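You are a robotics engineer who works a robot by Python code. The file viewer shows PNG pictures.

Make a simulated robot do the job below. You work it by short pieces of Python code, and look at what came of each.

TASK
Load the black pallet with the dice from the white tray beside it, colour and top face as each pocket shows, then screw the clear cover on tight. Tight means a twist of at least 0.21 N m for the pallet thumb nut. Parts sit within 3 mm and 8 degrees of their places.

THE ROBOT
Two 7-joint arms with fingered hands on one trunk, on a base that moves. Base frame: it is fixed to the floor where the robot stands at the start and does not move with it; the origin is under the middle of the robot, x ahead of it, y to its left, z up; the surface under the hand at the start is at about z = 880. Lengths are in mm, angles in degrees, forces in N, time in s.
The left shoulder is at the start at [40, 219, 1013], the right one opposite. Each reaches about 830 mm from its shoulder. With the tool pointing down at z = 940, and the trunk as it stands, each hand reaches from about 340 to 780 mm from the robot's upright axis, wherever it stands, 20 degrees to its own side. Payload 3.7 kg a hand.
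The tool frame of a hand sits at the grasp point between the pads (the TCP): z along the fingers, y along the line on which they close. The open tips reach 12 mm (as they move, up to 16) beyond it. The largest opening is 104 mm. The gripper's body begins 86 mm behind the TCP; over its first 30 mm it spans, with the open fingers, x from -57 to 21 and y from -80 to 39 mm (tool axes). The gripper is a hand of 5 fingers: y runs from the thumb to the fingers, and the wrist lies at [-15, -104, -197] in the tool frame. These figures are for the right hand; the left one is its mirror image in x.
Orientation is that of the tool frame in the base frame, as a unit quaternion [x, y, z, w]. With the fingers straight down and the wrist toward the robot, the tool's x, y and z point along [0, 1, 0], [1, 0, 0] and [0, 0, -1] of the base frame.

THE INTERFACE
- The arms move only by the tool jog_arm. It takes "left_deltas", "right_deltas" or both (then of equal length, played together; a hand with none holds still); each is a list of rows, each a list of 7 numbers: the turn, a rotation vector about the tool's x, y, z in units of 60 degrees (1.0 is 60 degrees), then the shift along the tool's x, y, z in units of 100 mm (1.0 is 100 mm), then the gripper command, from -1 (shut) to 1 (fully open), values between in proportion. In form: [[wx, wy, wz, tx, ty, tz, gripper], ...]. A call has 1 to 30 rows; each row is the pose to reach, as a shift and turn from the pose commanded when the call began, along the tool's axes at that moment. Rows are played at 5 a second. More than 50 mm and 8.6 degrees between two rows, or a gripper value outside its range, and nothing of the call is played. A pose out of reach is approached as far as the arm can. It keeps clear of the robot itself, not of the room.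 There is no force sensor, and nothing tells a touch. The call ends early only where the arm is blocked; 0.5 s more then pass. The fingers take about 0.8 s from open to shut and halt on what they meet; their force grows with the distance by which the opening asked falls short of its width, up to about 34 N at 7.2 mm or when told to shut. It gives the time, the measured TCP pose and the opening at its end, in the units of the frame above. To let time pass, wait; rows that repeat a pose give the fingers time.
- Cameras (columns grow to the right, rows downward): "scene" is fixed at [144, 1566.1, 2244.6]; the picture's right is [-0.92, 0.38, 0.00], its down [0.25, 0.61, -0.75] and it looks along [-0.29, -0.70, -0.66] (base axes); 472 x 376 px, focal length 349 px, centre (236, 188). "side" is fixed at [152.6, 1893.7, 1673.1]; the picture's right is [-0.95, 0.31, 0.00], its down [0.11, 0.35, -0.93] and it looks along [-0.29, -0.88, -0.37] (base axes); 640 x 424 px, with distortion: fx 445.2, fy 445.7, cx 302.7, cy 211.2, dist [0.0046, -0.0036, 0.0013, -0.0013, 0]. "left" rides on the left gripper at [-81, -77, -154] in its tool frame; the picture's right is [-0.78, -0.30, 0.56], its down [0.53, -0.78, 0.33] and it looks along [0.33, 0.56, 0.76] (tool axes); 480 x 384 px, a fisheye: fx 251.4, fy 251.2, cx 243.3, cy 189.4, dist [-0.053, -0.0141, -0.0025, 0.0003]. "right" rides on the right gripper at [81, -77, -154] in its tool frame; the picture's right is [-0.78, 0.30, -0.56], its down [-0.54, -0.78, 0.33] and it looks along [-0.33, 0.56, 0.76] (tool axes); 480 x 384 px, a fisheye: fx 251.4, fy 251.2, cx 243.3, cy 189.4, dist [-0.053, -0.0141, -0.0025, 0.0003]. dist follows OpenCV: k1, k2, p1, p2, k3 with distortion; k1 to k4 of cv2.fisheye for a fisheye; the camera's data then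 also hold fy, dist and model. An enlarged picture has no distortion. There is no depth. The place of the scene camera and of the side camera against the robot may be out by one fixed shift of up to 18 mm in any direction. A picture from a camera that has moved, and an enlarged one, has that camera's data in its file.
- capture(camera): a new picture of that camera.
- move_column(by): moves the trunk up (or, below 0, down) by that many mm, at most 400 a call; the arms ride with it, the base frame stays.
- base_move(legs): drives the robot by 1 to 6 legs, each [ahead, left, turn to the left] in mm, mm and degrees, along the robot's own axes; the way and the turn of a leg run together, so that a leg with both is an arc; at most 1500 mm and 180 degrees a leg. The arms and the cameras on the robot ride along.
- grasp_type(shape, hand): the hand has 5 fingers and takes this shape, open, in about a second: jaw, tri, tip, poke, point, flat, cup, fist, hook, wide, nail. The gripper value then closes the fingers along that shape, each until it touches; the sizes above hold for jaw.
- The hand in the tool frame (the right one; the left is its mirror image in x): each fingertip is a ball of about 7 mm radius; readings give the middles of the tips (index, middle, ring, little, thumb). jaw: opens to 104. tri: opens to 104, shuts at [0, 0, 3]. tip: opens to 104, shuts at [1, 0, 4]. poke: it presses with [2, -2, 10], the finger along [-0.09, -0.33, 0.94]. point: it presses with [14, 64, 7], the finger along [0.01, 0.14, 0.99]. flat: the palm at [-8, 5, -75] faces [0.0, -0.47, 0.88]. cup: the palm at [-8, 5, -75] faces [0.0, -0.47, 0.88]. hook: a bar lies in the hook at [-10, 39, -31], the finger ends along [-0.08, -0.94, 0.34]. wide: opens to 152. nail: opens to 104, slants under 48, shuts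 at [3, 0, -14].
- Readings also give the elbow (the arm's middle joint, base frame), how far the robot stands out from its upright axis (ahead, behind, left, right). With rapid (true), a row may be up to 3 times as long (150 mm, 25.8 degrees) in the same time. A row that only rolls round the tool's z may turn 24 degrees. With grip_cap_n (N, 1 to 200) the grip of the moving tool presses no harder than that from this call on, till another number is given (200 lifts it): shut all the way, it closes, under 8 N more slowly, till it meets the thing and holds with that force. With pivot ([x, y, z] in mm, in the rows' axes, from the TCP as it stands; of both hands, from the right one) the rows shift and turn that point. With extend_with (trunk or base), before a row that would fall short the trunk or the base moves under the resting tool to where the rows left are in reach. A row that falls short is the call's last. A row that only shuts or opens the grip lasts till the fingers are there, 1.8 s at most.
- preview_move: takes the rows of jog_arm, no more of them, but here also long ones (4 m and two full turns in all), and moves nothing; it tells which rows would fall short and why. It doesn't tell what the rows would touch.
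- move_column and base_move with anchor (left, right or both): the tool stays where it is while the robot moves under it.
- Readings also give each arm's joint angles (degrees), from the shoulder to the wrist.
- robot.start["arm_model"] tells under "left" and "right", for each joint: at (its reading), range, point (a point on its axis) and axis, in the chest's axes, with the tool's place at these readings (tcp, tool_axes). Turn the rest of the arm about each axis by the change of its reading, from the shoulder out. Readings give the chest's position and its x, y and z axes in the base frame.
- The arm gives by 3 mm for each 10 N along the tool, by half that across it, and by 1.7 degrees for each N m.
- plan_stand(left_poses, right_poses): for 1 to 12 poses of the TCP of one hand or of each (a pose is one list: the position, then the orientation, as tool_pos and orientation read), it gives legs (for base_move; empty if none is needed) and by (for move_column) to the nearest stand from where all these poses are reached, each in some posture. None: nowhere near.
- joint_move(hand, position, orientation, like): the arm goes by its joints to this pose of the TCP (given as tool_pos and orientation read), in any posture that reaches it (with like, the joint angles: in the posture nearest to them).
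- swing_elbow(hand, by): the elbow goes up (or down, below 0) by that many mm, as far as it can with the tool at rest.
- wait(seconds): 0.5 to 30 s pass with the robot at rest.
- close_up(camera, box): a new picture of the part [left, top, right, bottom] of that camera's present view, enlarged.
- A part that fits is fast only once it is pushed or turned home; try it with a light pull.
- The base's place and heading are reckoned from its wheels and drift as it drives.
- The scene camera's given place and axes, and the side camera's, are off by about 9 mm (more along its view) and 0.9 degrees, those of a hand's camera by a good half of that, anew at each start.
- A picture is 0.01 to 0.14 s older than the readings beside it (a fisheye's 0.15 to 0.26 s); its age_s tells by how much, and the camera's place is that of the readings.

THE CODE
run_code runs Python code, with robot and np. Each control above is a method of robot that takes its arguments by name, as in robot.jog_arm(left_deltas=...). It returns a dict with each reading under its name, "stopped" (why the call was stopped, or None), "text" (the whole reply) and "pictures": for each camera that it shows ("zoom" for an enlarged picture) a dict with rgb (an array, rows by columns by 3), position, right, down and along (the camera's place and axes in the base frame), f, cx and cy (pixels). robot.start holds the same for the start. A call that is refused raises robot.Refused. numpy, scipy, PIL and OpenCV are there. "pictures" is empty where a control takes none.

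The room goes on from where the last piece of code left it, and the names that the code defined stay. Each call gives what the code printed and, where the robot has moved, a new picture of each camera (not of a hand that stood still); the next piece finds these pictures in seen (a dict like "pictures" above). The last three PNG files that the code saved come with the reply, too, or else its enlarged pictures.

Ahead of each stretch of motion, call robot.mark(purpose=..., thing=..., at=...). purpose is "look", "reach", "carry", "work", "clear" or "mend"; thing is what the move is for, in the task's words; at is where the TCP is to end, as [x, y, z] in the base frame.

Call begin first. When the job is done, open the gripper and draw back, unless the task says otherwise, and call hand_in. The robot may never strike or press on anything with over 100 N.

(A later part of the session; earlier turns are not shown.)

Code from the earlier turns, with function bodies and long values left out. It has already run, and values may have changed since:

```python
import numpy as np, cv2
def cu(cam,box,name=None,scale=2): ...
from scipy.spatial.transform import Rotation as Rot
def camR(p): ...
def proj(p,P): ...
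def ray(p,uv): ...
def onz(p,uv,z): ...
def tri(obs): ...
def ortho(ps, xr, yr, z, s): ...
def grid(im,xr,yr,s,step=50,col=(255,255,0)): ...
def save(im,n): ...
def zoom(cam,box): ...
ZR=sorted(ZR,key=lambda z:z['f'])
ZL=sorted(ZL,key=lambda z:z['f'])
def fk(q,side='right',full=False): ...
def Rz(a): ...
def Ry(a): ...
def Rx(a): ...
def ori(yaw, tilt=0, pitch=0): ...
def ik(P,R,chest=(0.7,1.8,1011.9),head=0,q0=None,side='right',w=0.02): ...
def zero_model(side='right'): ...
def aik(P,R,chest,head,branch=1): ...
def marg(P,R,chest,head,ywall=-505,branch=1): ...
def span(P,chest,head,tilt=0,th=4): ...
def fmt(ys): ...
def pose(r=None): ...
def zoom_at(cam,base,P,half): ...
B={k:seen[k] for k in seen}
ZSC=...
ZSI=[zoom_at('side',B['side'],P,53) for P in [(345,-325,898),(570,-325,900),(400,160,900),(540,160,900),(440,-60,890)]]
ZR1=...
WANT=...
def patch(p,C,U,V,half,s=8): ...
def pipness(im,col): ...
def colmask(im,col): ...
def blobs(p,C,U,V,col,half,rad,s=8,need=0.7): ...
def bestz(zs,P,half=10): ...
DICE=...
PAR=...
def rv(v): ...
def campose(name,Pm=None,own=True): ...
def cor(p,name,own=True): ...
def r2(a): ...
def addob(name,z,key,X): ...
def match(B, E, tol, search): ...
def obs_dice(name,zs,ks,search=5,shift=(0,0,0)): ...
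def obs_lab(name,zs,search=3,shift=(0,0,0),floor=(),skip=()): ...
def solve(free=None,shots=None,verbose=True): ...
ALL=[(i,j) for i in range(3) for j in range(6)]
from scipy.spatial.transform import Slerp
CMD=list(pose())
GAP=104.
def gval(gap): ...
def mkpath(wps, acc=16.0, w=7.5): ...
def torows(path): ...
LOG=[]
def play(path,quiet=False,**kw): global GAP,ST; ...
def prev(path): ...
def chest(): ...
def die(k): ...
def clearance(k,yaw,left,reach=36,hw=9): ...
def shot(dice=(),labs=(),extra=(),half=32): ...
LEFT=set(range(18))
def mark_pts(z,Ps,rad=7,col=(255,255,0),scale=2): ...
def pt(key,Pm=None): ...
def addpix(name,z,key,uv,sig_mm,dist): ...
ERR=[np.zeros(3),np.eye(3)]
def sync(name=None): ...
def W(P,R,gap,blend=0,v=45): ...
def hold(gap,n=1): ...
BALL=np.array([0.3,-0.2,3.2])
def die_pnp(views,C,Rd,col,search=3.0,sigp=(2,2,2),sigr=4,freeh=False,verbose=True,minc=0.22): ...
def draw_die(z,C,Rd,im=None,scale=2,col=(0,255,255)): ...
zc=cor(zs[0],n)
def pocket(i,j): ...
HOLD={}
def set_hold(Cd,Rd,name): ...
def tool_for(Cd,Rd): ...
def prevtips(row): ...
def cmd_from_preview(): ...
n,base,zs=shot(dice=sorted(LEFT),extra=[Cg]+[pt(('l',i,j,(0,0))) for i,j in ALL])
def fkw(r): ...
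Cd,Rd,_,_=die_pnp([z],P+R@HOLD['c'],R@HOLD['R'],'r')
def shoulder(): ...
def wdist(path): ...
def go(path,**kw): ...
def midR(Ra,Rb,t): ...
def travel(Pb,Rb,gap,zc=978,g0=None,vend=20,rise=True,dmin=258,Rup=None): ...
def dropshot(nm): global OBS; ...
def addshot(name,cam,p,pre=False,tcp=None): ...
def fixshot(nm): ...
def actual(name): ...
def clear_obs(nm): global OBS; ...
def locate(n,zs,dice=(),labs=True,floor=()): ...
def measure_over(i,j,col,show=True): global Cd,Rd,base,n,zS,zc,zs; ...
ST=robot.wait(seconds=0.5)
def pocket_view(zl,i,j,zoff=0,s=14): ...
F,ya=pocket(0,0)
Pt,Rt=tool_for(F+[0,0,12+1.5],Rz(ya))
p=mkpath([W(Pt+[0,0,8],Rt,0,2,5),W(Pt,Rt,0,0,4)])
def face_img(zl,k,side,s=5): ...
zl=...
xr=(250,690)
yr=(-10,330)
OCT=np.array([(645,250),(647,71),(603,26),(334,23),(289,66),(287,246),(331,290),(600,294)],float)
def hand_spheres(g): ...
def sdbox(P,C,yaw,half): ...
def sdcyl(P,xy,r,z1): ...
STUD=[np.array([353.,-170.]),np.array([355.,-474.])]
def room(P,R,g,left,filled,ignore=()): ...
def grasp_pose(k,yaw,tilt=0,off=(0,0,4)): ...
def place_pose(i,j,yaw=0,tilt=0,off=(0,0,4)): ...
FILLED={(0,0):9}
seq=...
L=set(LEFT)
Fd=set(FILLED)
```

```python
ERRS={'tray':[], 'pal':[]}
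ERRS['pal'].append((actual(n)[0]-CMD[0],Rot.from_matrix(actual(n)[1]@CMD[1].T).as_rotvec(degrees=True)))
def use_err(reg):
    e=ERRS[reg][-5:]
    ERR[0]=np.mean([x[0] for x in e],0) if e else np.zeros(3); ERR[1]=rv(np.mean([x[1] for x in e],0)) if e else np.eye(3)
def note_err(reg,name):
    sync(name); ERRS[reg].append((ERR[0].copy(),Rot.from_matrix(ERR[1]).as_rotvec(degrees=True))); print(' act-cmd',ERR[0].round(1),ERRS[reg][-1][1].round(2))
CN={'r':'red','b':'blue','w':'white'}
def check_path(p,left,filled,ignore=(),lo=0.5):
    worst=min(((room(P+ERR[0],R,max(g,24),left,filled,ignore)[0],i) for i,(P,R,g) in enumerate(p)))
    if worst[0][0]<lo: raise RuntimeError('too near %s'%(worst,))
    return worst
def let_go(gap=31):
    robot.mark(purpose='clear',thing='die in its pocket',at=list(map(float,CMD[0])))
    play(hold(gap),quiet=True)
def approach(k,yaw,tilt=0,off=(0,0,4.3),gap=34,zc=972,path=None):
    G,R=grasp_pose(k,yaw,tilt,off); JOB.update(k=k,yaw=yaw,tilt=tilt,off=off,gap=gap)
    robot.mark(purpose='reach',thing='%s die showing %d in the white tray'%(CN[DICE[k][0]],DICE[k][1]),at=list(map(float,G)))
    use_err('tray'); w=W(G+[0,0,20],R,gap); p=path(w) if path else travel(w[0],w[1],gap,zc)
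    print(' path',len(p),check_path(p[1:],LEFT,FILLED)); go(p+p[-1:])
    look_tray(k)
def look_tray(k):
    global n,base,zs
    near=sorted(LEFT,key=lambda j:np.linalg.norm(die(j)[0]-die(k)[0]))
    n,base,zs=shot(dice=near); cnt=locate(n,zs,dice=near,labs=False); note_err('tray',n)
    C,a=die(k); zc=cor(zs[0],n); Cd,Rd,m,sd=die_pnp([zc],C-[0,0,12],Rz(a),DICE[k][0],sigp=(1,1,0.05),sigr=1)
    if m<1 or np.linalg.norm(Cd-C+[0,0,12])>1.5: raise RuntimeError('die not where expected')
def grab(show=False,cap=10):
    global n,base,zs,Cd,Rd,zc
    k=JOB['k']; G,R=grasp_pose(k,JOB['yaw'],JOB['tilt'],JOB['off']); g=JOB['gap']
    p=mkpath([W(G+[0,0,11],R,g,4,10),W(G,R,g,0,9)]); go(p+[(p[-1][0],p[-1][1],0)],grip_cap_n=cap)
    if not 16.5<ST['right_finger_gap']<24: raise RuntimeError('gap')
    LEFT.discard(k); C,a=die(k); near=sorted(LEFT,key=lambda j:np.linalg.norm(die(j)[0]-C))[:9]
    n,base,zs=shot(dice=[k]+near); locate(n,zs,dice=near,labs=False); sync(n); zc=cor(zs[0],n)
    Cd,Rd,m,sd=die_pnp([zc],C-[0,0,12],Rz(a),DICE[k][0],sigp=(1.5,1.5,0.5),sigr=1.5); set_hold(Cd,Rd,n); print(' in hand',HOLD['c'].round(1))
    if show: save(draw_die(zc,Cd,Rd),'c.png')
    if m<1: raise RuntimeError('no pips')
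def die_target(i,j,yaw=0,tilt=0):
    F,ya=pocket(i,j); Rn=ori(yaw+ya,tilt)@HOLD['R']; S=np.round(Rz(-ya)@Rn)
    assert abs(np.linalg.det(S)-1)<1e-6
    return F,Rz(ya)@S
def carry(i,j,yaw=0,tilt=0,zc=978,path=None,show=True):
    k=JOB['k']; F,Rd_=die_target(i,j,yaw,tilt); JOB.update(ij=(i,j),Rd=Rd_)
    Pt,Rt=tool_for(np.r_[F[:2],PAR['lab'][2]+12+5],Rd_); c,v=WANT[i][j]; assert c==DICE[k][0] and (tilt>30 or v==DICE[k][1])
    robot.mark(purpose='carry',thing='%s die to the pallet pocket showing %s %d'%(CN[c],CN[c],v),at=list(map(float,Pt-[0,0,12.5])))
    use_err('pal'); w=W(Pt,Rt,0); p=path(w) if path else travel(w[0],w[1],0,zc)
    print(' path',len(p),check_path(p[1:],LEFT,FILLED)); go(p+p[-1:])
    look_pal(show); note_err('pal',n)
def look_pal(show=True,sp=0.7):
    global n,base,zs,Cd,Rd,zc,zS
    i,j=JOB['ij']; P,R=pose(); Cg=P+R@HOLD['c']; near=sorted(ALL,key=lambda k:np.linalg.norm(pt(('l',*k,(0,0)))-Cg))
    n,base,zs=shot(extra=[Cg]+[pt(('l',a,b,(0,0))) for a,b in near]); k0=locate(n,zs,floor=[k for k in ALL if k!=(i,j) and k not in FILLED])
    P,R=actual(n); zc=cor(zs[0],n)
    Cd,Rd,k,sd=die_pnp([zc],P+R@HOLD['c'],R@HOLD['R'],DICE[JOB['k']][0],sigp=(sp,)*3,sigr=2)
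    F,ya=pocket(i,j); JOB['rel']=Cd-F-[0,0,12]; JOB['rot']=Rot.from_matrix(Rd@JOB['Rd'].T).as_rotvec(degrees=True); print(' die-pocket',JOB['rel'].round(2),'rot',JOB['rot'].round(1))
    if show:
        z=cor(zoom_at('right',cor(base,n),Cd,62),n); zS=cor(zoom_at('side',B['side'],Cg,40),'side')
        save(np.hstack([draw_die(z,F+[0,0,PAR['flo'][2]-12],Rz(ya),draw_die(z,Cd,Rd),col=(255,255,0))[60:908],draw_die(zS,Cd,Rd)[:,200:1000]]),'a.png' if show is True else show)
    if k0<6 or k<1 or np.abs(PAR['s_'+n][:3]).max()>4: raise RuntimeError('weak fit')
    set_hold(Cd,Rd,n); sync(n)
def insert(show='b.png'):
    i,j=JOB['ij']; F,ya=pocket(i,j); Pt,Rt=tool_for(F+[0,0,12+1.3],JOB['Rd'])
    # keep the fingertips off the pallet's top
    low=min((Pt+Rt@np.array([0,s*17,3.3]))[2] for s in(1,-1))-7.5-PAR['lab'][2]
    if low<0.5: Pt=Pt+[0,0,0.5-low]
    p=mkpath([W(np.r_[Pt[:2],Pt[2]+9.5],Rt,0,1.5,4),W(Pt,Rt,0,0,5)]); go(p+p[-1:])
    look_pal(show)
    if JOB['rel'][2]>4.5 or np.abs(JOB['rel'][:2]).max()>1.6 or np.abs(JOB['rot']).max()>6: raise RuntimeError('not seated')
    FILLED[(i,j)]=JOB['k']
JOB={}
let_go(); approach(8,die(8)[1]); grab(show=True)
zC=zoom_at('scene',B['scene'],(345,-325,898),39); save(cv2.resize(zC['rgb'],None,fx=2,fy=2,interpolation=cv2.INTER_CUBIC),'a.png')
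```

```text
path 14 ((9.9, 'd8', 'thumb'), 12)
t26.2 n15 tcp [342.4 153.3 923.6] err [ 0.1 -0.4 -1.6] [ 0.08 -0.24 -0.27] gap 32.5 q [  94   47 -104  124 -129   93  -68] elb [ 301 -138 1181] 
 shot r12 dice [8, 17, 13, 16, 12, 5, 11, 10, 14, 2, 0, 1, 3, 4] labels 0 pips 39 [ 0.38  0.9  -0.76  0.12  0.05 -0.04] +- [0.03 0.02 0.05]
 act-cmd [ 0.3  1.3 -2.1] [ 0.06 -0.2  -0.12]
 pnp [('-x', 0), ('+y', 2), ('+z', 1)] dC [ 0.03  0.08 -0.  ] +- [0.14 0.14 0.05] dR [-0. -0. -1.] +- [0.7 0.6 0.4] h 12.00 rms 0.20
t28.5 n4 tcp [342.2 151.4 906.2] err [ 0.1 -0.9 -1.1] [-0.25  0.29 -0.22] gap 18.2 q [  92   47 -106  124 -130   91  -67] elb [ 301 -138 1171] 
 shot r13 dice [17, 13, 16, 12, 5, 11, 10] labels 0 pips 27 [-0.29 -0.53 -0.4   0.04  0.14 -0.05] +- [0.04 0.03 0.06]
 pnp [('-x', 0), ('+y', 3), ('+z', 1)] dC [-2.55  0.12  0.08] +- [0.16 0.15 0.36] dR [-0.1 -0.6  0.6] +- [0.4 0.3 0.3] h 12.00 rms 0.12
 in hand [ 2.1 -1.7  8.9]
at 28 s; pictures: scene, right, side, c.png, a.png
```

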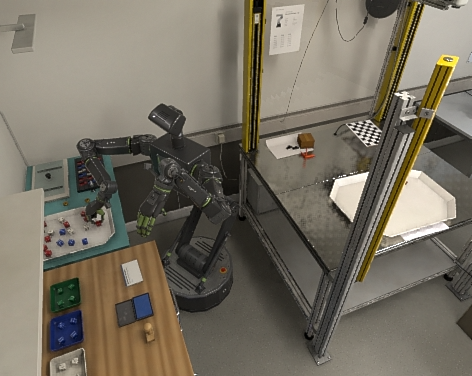

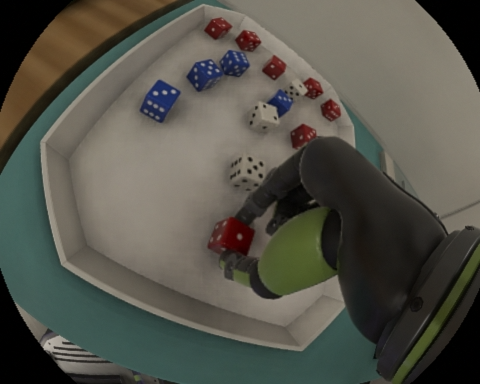

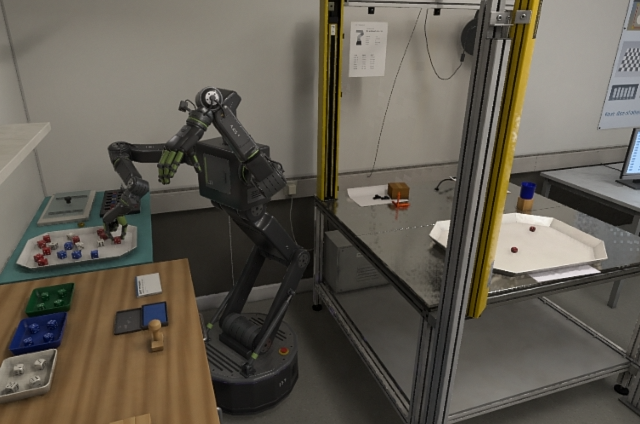

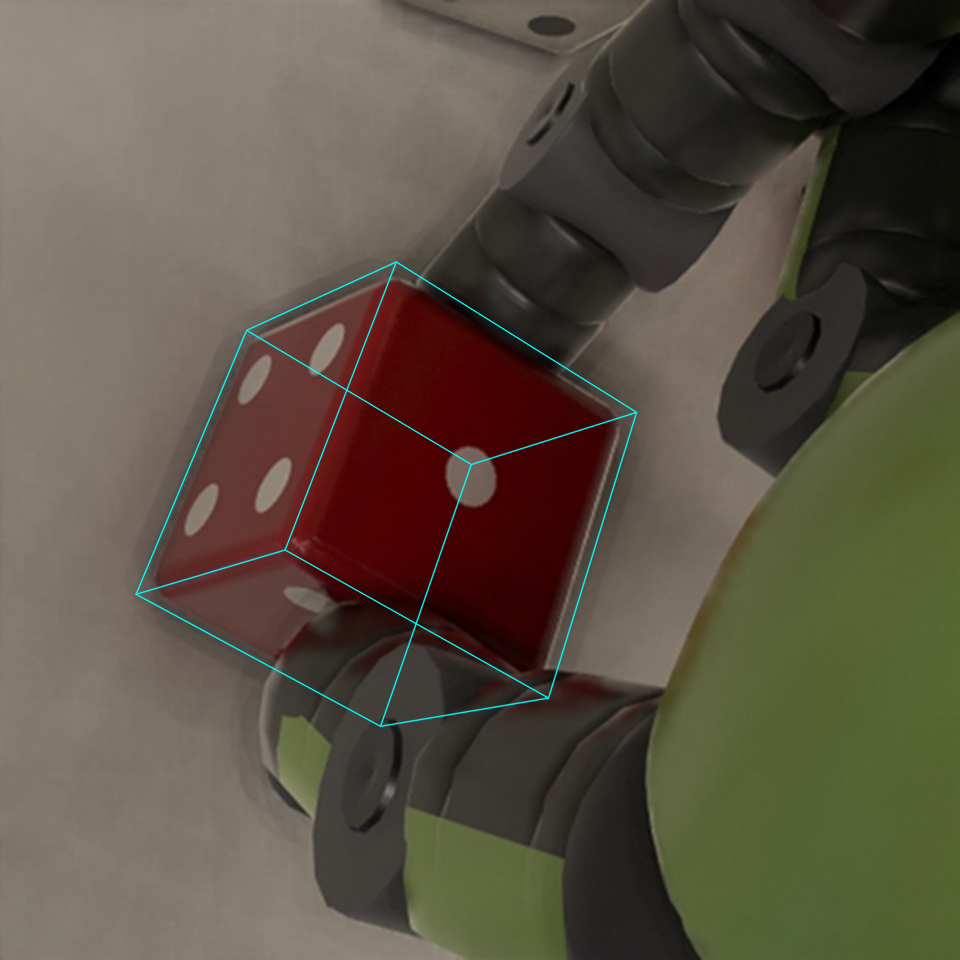

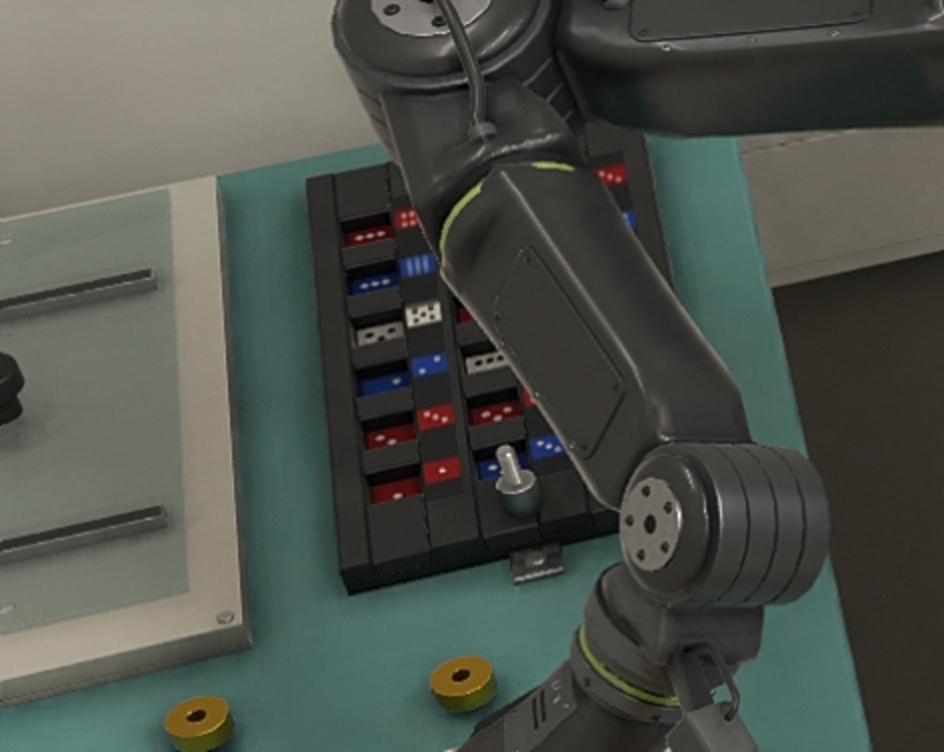

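```python
note_err('tray',n); ERRS['tray'].pop(0)
BALL=np.array([0.3,-1.2,3.2])
_mk=mkpath
def mkpath(wps,acc=16.,w=7.5,dec=9.):
    Ps=[CMD[0]]+[np.array(x[0],float) for x in wps]; Rs=Rot.from_matrix([CMD[1]]+[x[1] for x in wps]); Gs=[GAP]+[x[2] for x in wps]
    n=len(wps); sl=Slerp(np.arange(n+1),Rs); L=[np.linalg.norm(Ps[i+1]-Ps[i]) for i in range(n)]
    u=np.linspace(0,n,n*200+1); P=np.array([np.interp(u,np.arange(n+1),[p[k] for p in Ps]) for k in range(3)]).T
    for i in range(1,n):
        r=wps[i-1][3]
        if r<=0 or L[i-1]<1e-6 or L[i]<1e-6: continue
        a=min(r/L[i-1],0.5 if i>1 else 0.6); b=min(r/L[i],0.5 if i<n-1 else 0.7)
        A=Ps[i]+(Ps[i-1]-Ps[i])*a; Bq=Ps[i]+(Ps[i+1]-Ps[i])*b; m=(u>=i-a)&(u<=i+b)
        t=np.where(u[m]<i,0.5*(u[m]-(i-a))/a,0.5+0.5*(u[m]-i)/b)[:,None]; P[m]=(1-t)**2*A+2*t*(1-t)*Ps[i]+t*t*Bq
    R=sl(u); G=np.interp(u,np.arange(n+1),Gs)
    ds=np.maximum(np.linalg.norm(np.diff(P,axis=0),axis=1),np.degrees((R[:-1].inv()*R[1:]).magnitude())*46/w)+1e-6
    vm=np.array([wps[min(int(x),n-1)][4] for x in u],float); v=vm.copy(); v[0]=min(v[0],4); v[-1]=min(v[-1],1.5)
    for i in range(len(ds)): v[i+1]=min(v[i+1],np.sqrt(v[i]**2+2*acc*ds[i]))
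    for i in range(len(ds)-1,-1,-1): v[i]=min(v[i],np.sqrt(v[i+1]**2+2*dec*ds[i]))
    T=np.r_[0,np.cumsum(2*ds/(v[1:]+v[:-1]))]; N=max(1,int(np.ceil(T[-1]))); uu=np.interp(np.linspace(0,T[-1],N+1)[1:],T,u)
    return [(np.array([np.interp(x,u,P[:,k]) for k in range(3)]),sl(min(x,n)).as_matrix(),float(np.interp(x,u,G))) for x in uu]
carry(0,3)
```

```text
act-cmd [-0.8 -0.4 -0.6] [-0.2   0.26 -0.19]
 path 18 ((15.2, 'pallet', 'index'), 16)
t33.1 n19 tcp [ 305.8 -347.   925.4] err [ 0.3 -0.2  0.7] [-0.03 -0.14 -0.02] gap 17.6 q [  97  138  -98  114 -101   52 -172] elb [ -85 -371 1136] 
 shot r14 dice [] labels 25 pips 77 [ 0.29 -1.84  0.06  0.    0.11 -0.08] +- [0.01 0.01 0.02]
 pnp [('-x', 1), ('+y', 4), ('+z', 1)] dC [0.05 0.26 0.23] +- [0.16 0.14 0.36] dR [-0.2  1.2 -0.7] +- [0.2 0.2 0.2] h 12.00 rms 0.31
 die-pocket [-0.66 -1.15 14.79] rot [-0.4  1.1 -0.3]
Traceback (most recent call last):
  File "code37", line 22, in <module>
    carry(0,3)
    ~~~~~^^^^^
  File "code36", line 49, in carry
    look_pal(show); note_err('pal',n)
    ~~~~~~~~^^^^^^
  File "code36", line 59, in look_pal
    save(np.hstack([draw_die(z,F+[0,0,PAR['flo'][2]-12],Rz(ya),draw_die(z,Cd,Rd),col=(255,255,0))[60:908],draw_die(zS,Cd,Rd)[:,200:1000]]),'a.png' if show is True else show)
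         ~~~~~~~~~^^^^^^^^^^^^^^^^^^^^^^^^^^^^^^^^^^^^^^^^^^^^^^^^^^^^^^^^^^^^^^^^^^^^^^^^^^^^^^^^^^^^^^^^^^^^^^^^^^^^^^^^^^^^^^^^^^^^^^^^
ValueError: all the input array dimensions except for the concatenation axis must match exactly, but along dimension 0, the array at index 0 has size 848 and the array at index 1 has size 844
at 33 s; pictures: scene, right, side, 364_zoom.png, 365_zoom.png, 366_zoom.png
```

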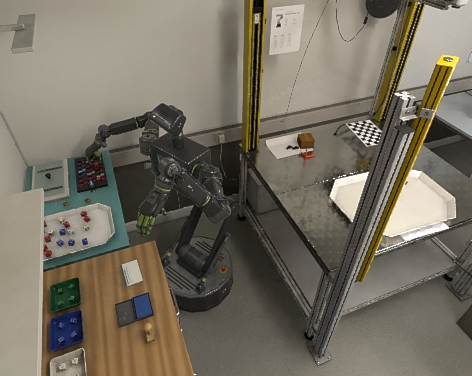

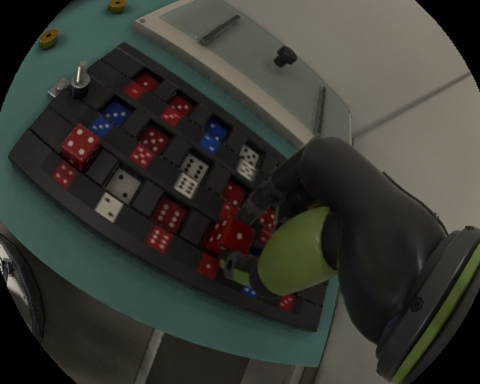

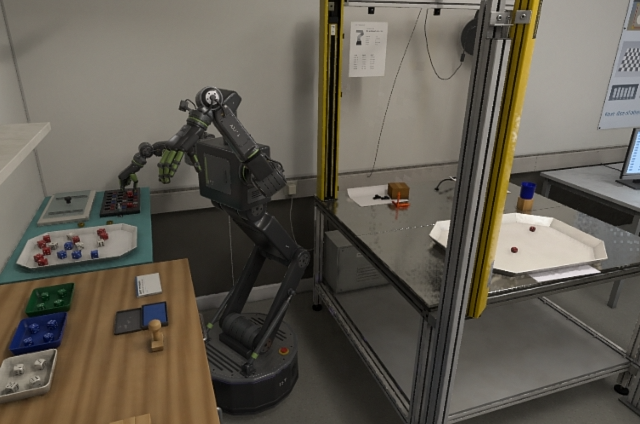

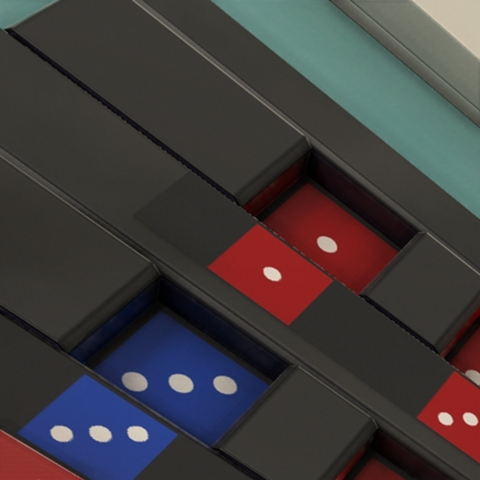

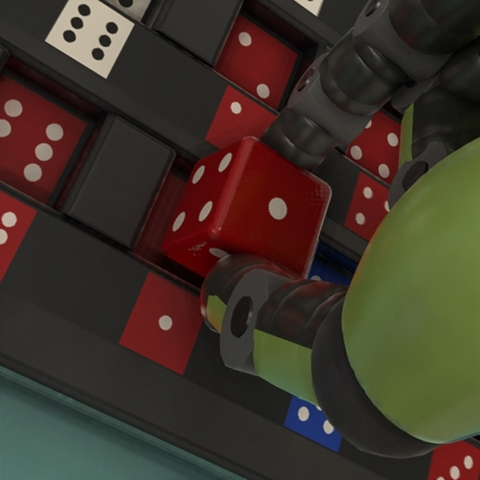

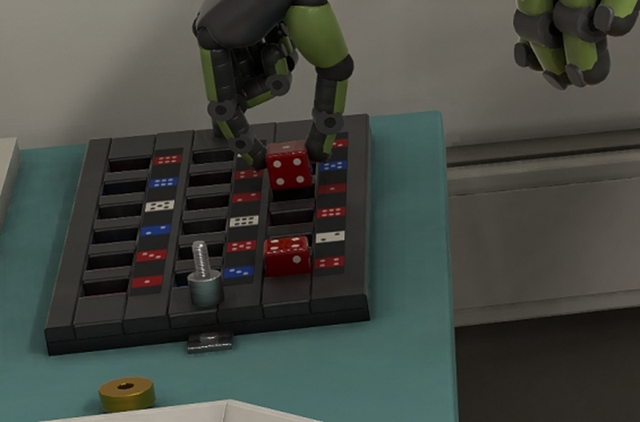

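```python
def look_pal(show=True,sp=0.7):
    global n,base,zs,Cd,Rd,zc,zS
    i,j=JOB['ij']; P,R=pose(); Cg=P+R@HOLD['c']; near=sorted(ALL,key=lambda k:np.linalg.norm(pt(('l',*k,(0,0)))-Cg))
    n,base,zs=shot(extra=[Cg]+[pt(('l',a,b,(0,0))) for a,b in near]); k0=locate(n,zs,floor=[k for k in ALL if k!=(i,j) and k not in FILLED])
    P,R=actual(n); zc=cor(zs[0],n)
    Cd,Rd,k,sd=die_pnp([zc],P+R@HOLD['c'],R@HOLD['R'],DICE[JOB['k']][0],sigp=(sp,)*3,sigr=2)
    F,ya=pocket(i,j); JOB['rel']=Cd-F-[0,0,12]; JOB['rot']=Rot.from_matrix(Rd@JOB['Rd'].T).as_rotvec(degrees=True); print(' die-pocket',JOB['rel'].round(2),'rot',JOB['rot'].round(1),'act-cmd',(P-CMD[0]).round(1))
    if show:
        z=cor(zoom_at('right',cor(base,n),Cd,62),n); zS=cor(zoom_at('side',B['side'],Cg,40),'side')
        im=np.hstack([draw_die(z,F+[0,0,PAR['flo'][2]-12],Rz(ya),draw_die(z,Cd,Rd),col=(255,255,0))[60:900],draw_die(zS,Cd,Rd)[:840,200:1000]])
        save(cv2.resize(im,None,fx=.6,fy=.6,interpolation=cv2.INTER_AREA),'a.png' if show is True else show)
    if k0<6 or k<1 or np.abs(PAR['s_'+n][:3]).max()>4: raise RuntimeError('weak fit')
    set_hold(Cd,Rd,n); sync(n)
set_hold(Cd,Rd,n); note_err('pal',n)
insert()
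```

```text
act-cmd [ 1.  -0.4  0.8] [-0.05 -0.08  0.11]
t34.5 n5 tcp [ 306.5 -346.5  910.8] err [ 0.5 -0.8 -0.4] [ 0.01  0.25 -0.35] gap 17.6 q [  92  138 -100  114 -100   45 -171] elb [ -87 -374 1152] 
 shot r15 dice [] labels 24 pips 77 [ 1.36 -0.06 -0.47  0.02  0.04  0.02] +- [0.01 0.01 0.03]
 pnp [('-x', 1), ('+y', 4), ('+z', 1)] dC [ 0.33 -0.15 -0.27] +- [0.17 0.15 0.37] dR [-0.2 -1.   0.4] +- [0.2 0.2 0.2] h 12.00 rms 0.50
 die-pocket [0.93 0.16 0.34] rot [-0.2 -0.5  0.1] act-cmd [ 1.6 -0.1  0. ]
at 35 s; pictures: scene, right, side, b.png
```

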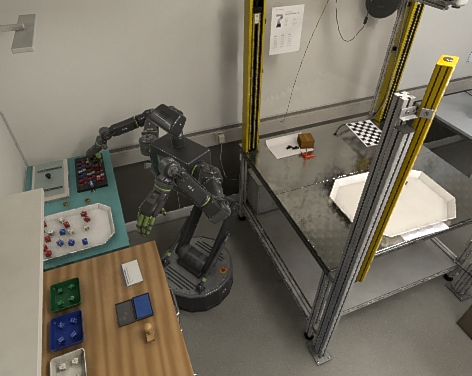

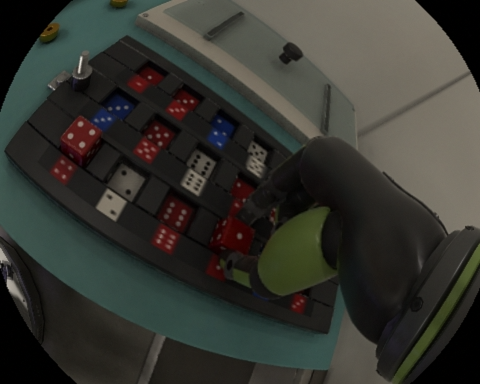

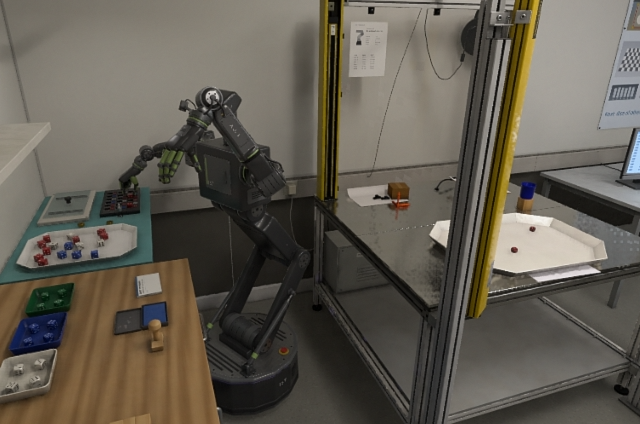

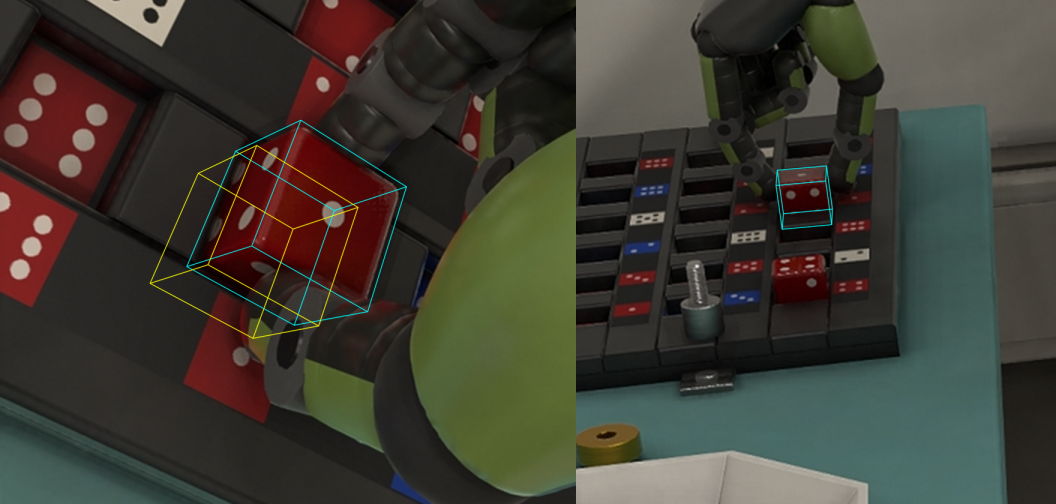

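```python
def cycle(k,ij,dyaw=0,tilt=0,gap=34,show='b.png'):
    print('== die',k,DICE[k][:2],'->',ij)
    let_go(); approach(k,die(k)[1]+dyaw,tilt,gap=gap); grab(); carry(*ij,0,tilt,show=False); insert(show)
cycle(7,(0,2))
```

```text
== die 7 ('r', 6) -> (0, 2)
 path 15 ((9.2, 'd7', 'thumb'), 13)
t39.8 n16 tcp [407.7  50.3 925.9] err [-0.7 -2.1  0.1] [ 0.13 -0.08  0.13] gap 33.5 q [  82   60  -88  118 -130  103  -67] elb [ 279 -208 1139] 
 shot r16 dice [7, 6, 5, 17, 15, 16, 11, 14, 4, 10, 3, 2, 1, 0] labels 0 pips 42 [ 0.44  1.72 -0.9   0.04 -0.01 -0.17] +- [0.01 0.02 0.05]
 act-cmd [ 0.3 -1.1 -0.4] [ 0.08 -0.05  0.21]
 pnp [('-x', 0), ('+y', 0), ('+z', 6)] dC [-0.02 -0.02  0.  ] +- [0.1  0.09 0.05] dR [-0.1  0.1 -0. ] +- [0.4 0.5 0.2] h 12.00 rms 0.20
t42.0 n4 tcp [408.1  51.3 904.7] err [ 0.8 -1.8 -0.9] [-0.12 -0.16  0.12] gap 18.4 q [  80   59  -89  116 -132  102  -65] elb [ 276 -204 1128] 
 shot r17 dice [6, 5, 17, 15, 16, 11, 14, 4] labels 0 pips 22 [-0.79  0.75 -0.19  0.17  0.09 -0.04] +- [0.03 0.02 0.09]
 pnp [('-x', 0), ('+y', 2), ('+z', 6)] dC [ 0.33 -0.28  0.38] +- [0.09 0.23 0.28] dR [-0.4 -0.8  0.7] +- [0.4 0.4 0.2] h 12.00 rms 0.16
 in hand [-0.2 -1.1  7.4]
 path 15 ((13.9, 'pallet', 'index'), 13)
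t46.4 n16 tcp [ 304.8 -299.2  922.9] err [-0.2  0.6 -0.2] [-0.22 -0.09 -0.24] gap 18.3 q [  89  137  -98  123 -108   49 -158] elb [ -82 -374 1159] 
 shot r18 dice [] labels 21 pips 59 [-0.37 -0.24 -0.97 -0.    0.14 -0.05] +- [0.01 0.01 0.02]
 pnp [('-x', 1), ('+y', 4), ('+z', 6)] dC [ 0.37  0.18 -0.15] +- [0.1  0.1  0.22] dR [ 0.3  0.6 -0.8] +- [0.2 0.2 0.1] h 12.00 rms 0.62
 die-pocket [-0.5   0.24 13.51] rot [ 0.1  0.7 -0.9] act-cmd [0.5 0.3 0. ]
 act-cmd [0.5 0.3 0. ] [-0.17  0.06 -0.14]
t47.7 n5 tcp [ 306.7 -299.2  910.5] err [ 1.3  0.8 -0.4] [-0.09  0.32 -0.25] gap 18.3 q [  84  136 -100  123 -109   42 -156] elb [ -76 -374 1180] 
 shot r19 dice [] labels 18 pips 50 [ 0.47 -0.12  0.34  0.04  0.05 -0.1 ] +- [0.01 0.01 0.03]
 pnp [('-x', 0), ('+y', 4), ('+z', 6)] dC [ 0.37 -0.45 -0.46] +- [0.12 0.12 0.25] dR [-0.9 -0.7  0.2] +- [0.2 0.2 0.2] h 12.00 rms 0.53
 die-pocket [1.1  0.41 0.9 ] rot [-0.9 -0.5  0.2] act-cmd [1.3 1.2 0.1]
at 48 s; pictures: scene, right, side, b.png
```

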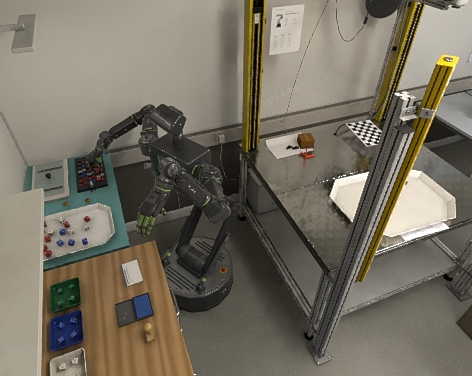

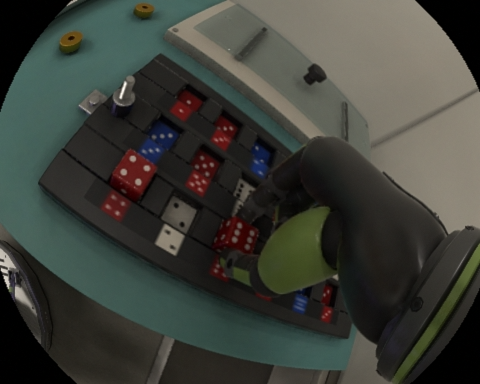

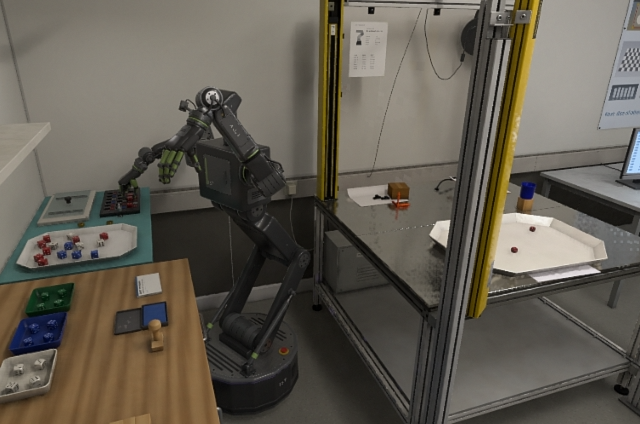

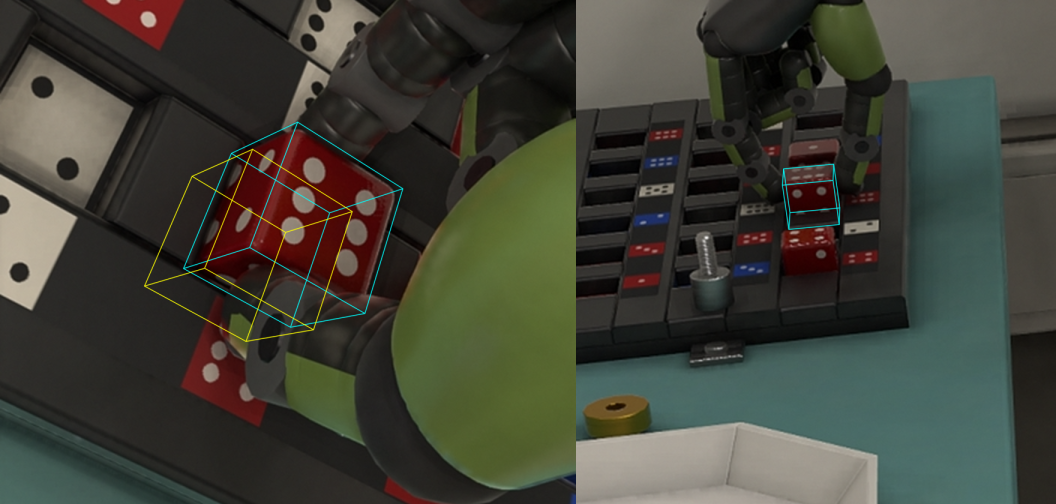

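```python
IB=np.array([-0.5,-0.2,0])
def insert(show='b.png'):
    i,j=JOB['ij']; F,ya=pocket(i,j); Pt,Rt=tool_for(F+IB+[0,0,12+1.5],JOB['Rd'])
    low=min((Pt+Rt@np.array([0,s*17,3.3]))[2] for s in(1,-1))-7.5-PAR['lab'][2]
    if low<0.5: Pt=Pt+[0,0,0.5-low]
    p=mkpath([W(np.r_[Pt[:2],Pt[2]+9.5],Rt,0,1.5,4),W(Pt,Rt,0,0,5)]); go(p+p[-1:])
    look_pal(show)
    if JOB['rel'][2]>4.5 or np.abs(JOB['rel'][:2]).max()>1.8 or np.abs(JOB['rot']).max()>6: raise RuntimeError('not seated')
    FILLED[(i,j)]=JOB['k']
cycle(16,(0,1),show='a.png'); cycle(13,(1,0))
```

```text
== die 16 ('w', 2) -> (0, 1)
 path 17 ((9.2, 'd16', 'thumb'), 15)
t53.4 n18 tcp [476.1 163.7 924.7] err [-0.3 -0.8 -1. ] [-0.12  0.01 -0.02] gap 33.3 q [  80   54  -83   98 -124   64 -128] elb [ 287 -178 1126] 
 shot r20 dice [16, 17, 12, 10, 15, 13, 1, 0] labels 0 pips 29 [ 1.04  2.9   0.35 -0.04  0.06 -0.09] +- [0.02 0.01 0.03]
 act-cmd [ 1.7  1.  -0.8] [-0.1   0.02  0.11]
 pnp [('-x', 1), ('+y', 3), ('+z', 2)] dC [-0. -0.  0.] +- [0.05 0.05 0.05] dR [0.1 0.  0.1] +- [0.3 0.3 0.3] h 12.00 rms 0.37
t55.7 n4 tcp [475.  162.9 905.8] err [ 0.5  0.1 -0.2] [-0.16 -0.08  0.09] gap 16.7 q [  78   54  -84   98 -126   63 -127] elb [ 289 -177 1122] 
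 shot r21 dice [17, 12, 10, 15] labels 0 pips 18 [ 0.65  0.45 -0.2   0.02  0.05 -0.1 ] +- [0.03 0.01 0.04]
 pnp [('-x', 0), ('+y', 3), ('+z', 2)] dC [-1.1   0.31  0.15] +- [0.2  0.08 0.35] dR [ 0.5 -0.4 -0. ] +- [0.5 0.5 0.5] h 12.00 rms 0.13
 in hand [ 1.  -1.1  7.9]
 path 17 ((14.4, 'pallet', 'index'), 15)
t60.3 n18 tcp [ 304.3 -257.4  925.4] err [-0.7 -0.5  1.6] [0.12 0.24 0.05] gap 16.0 q [  84  134  -96  130 -114   47 -146] elb [ -65 -377 1183] 
 shot r22 dice [] labels 16 pips 45 [ 0.75 -0.38  0.7   0.08 -0.   -0.15] +- [0.02 0.01 0.04]
 pnp [('-x', 0), ('+y', 3), ('+z', 2)] dC [-0.32 -0.24 -0.15] +- [0.18 0.15 0.39] dR [-0.3  0.7  0.5] +- [0.5 0.5 0.5] h 12.00 rms 0.08
 die-pocket [-2.63 -1.13 15.93] rot [-0.3  0.9  0.6] act-cmd [-1.2 -0.6  2.3]
 act-cmd [-1.2 -0.6  2.3] [-0.    0.22  0.  ]
t61.6 n5 tcp [ 305.2 -255.3  909.9] err [-1.8  0.8  0.6] [-0.1   0.24  0.08] gap 15.8 q [  85  134 -101  129 -118   45 -143] elb [ -63 -377 1177] 
 shot r23 dice [] labels 13 pips 32 [-0.22 -0.42  1.32  0.02  0.12 -0.06] +- [0.02 0.01 0.04]
 pnp [('-x', 0), ('+y', 1), ('+z', 2)] dC [-0.08 -0.36  0.  ] +- [0.3  0.21 0.41] dR [-0.2  0.6  0.6] +- [1.1 1.2 0.8] h 12.00 rms 0.06
 die-pocket [-0.66  0.77  0.34] rot [-0.3  0.6  0.6] act-cmd [-1.3  0.7  1.1]
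== die 13 ('b', 3) -> (1, 0)
 path 18 ((9.2, 'd13', 'thumb'), 16)
t67.5 n19 tcp [414.2 254.3 925.6] err [ 0.4 -2.1 -0.2] [ 0.01  0.   -0.19] gap 33.7 q [  82   33  -87   97 -134   90  -90] elb [ 306  -64 1125] 
 shot r24 dice [13, 17, 6, 0, 1] labels 0 pips 17 [-0.9   2.63  0.01  0.09  0.16 -0.08] +- [0.02 0.03 0.06]
 act-cmd [ 0.6  0.1 -0.3] [ 0.09  0.04 -0.15]
 pnp [('-x', 0), ('+y', 0), ('+z', 3)] dC [0. 0. 0.] +- [0.16 0.17 0.05] dR [-0. -0. -0.] +- [0.8 0.7 0.2] h 12.00 rms 0.08
t69.9 n4 tcp [415.4 254.9 906. ] err [ 1.8 -1.3  0.5] [ 0.18 -0.04  0.09] gap 23.4 q [  80   33  -88   96 -136   88  -89] elb [ 306  -65 1118] 
 shot r25 dice [17, 6, 0, 1] labels 0 pips 13 [-0.12  0.79 -0.03  0.06  0.07  0.03] +- [0.04 0.09 0.09]
 pnp [('-x', 0), ('+y', 0), ('+z', 2)] dC [-1.87 -0.46 -0.09] +- [0.35 0.39 0.48] dR [ 0.3 -0.   1. ] +- [1.2 1.1 0.5] h 12.00 rms 0.10
 in hand [ 1.  -3.7  8.4]
 path 17 ((14.8, 'pallet', 'thumb'), 15)
t74.3 n18 tcp [ 357.5 -212.7  925.7] err [-0.3 -0.3  2. ] [ 0.18 -0.1   0.11] gap 21.6 q [  82  121  -94  127 -121   51 -131] elb [   8 -382 1182] 
 shot r26 dice [] labels 18 pips 51 [-0.57 -1.16 -0.08 -0.01  0.03 -0.12] +- [0.02 0.02 0.05]
 pnp [('-x', 0), ('+y', 1), ('+z', 2)] dC [-0.18  0.53  0.13] +- [0.28 0.27 0.46] dR [-0.  -0.4 -0.7] +- [0.8 0.8 0.5] h 12.00 rms 0.25
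 die-pocket [-0.57 -0.39 15.11] rot [-0.  -0.5 -0.4] act-cmd [ 0.1 -0.8  1.7]
 act-cmd [ 0.1 -0.8  1.7] [ 0.02 -0.    0.22]
t75.8 n5 tcp [ 358.3 -211.4  916.1] err [0.4 0.8 6. ] [ 0.26 -0.49 -0.15] gap 22.1 q [  82  120  -96  126 -122   50 -130] elb [  16 -379 1175] 
time: 75.8
left_tool_pos: [91.0, 635.6, 1288.2]
left_orientation: [0.499, 0.867, -0.001, 0.0]
left_finger_gap: 103.8
left_shape: jaw
left_fingertips: [[-5.7, 57.7, 3.0], [10.7, 59.3, 4.2], [28.9, 60.2, 0.3], [43.9, 56.4, -18.7], [0.9, -58.2, 1.9]]
left_joint angles: [107.6, 48.9, -47.2, 82.9, 72.6, -115.3, 25.4]
left_elbow: [-161.4, 617.9, 1240.6]
right_tool_pos: [358.3, -211.4, 916.1]
right_orientation: [0.707, 0.707, 0.001, 0.0]
right_finger_gap: 22.1
right_shape: tip
right_fingertips: [[0.5, 16.2, 3.6], [-9.7, -1.8, -59.3], [-24.9, -4.1, -64.3], [-36.9, -5.1, -71.0], [0.4, -17.2, 3.1]]
right_joint angles: [82.1, 119.9, -96.0, 126.2, -122.4, 49.8, -130.4]
right_elbow: [15.9, -378.6, 1175.2]
right joints allow a turn about the tool's z of: [330.0, -20.0]
trunk travel left (down, up): [-400.0, 71.0]
robot x, y, heading: [-152.1, 102.9, 30.0]
stands out: [552.0, 347.0, 525.0, 595.0]
chest position: [-152.9, 105.1, 1160.0]
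chest axes: [[0.8661, 0.4999, 0.0006], [-0.4999, 0.8661, -0.0004], [-0.0008, 0.0, 1.0]]
Traceback (most recent call last):
  File "code39", line 4, in cycle
    let_go(); approach(k,die(k)[1]+dyaw,tilt,gap=gap); grab(); carry(*ij,0,tilt,show=False); insert(show)
                                                                                             ~~~~~~^^^^^^
  File "code40", line 7, in insert
    p=mkpath([W(np.r_[Pt[:2],Pt[2]+9.5],Rt,0,1.5,4),W(Pt,Rt,0,0,5)]); go(p+p[-1:])
                                                                      ~~^^^^^^^^^^
  File "code26", line 8, in go
    return play(path,**kw)
  File "code17", line 37, in play
    print(r['text']); CMD[0],CMD[1]=P,R; raise RuntimeError('stopped')
                                         ^^^^^^^^^^^^^^^^^^^^^^^^^^^^^
RuntimeError: stopped
at 76 s; pictures: scene, right, side, a.png
```

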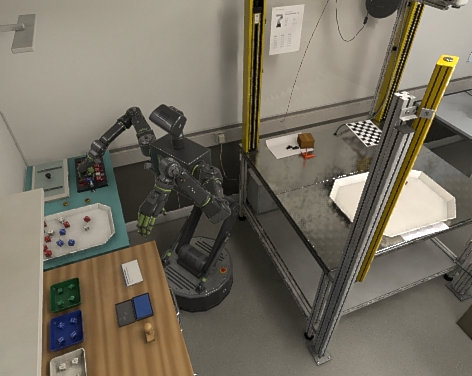

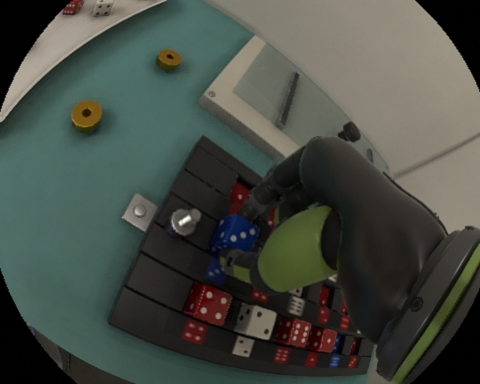

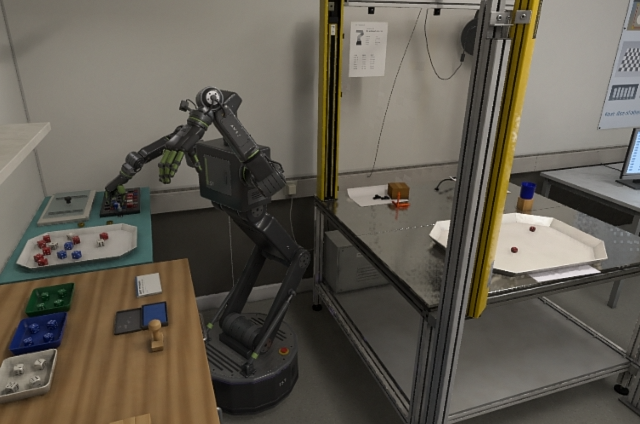

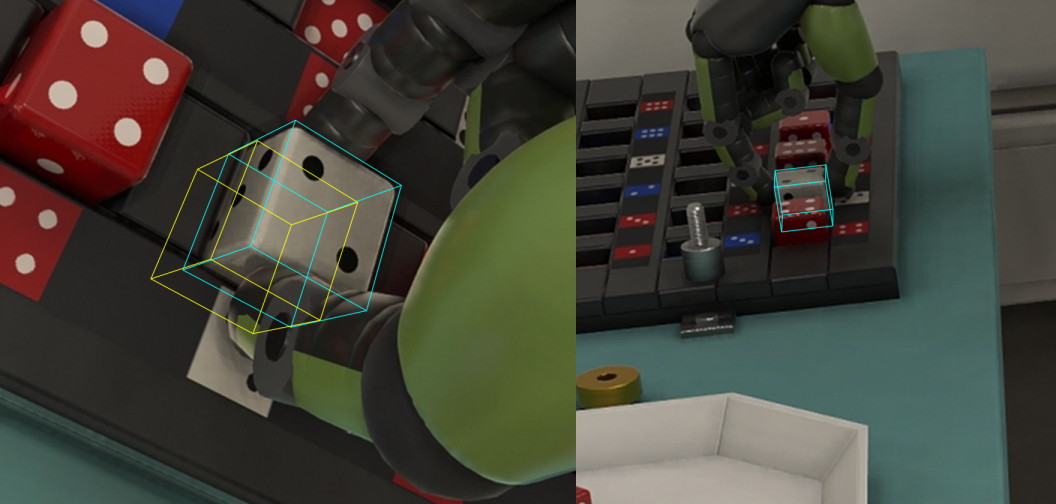

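```python
CMD[0],CMD[1]=LOG[-1][0],LOG[-1][1]
zs26=zs; n26=n; zc26=zc; Cd26,Rd26=Cd,Rd; H26=dict(HOLD)
save(draw_die(zc26,Cd26,Rd26),'c.png')
try: look_pal('a.png',sp=2)
except Exception as e: print(e)
save(draw_die(zc,Cd,Rd),'b.png')
print(ST['right_fingertips'])
```

```text
shot r27 dice [] labels 17 pips 43 [-0.01  0.23  0.34 -0.04  0.16 -0.05] +- [0.02 0.03 0.05]
 pnp [('+y', 0), ('+z', 2)] dC [-1.83 -0.64  2.  ] +- [1.05 1.04 1.64] dR [-2.5 -3.8 -0.2] +- [2.1 2.2 0.5] h 12.00 rms 0.34
 die-pocket [-1.59  0.63  6.74] rot [-2.3 -4.2 -0.6] act-cmd [0.8 0.6 4.9]
[[0.5, 16.2, 3.6], [-9.7, -1.8, -59.3], [-24.9, -4.1, -64.3], [-36.9, -5.1, -71.0], [0.4, -17.2, 3.1]]
at 76 s; pictures: c.png, a.png, b.png
```

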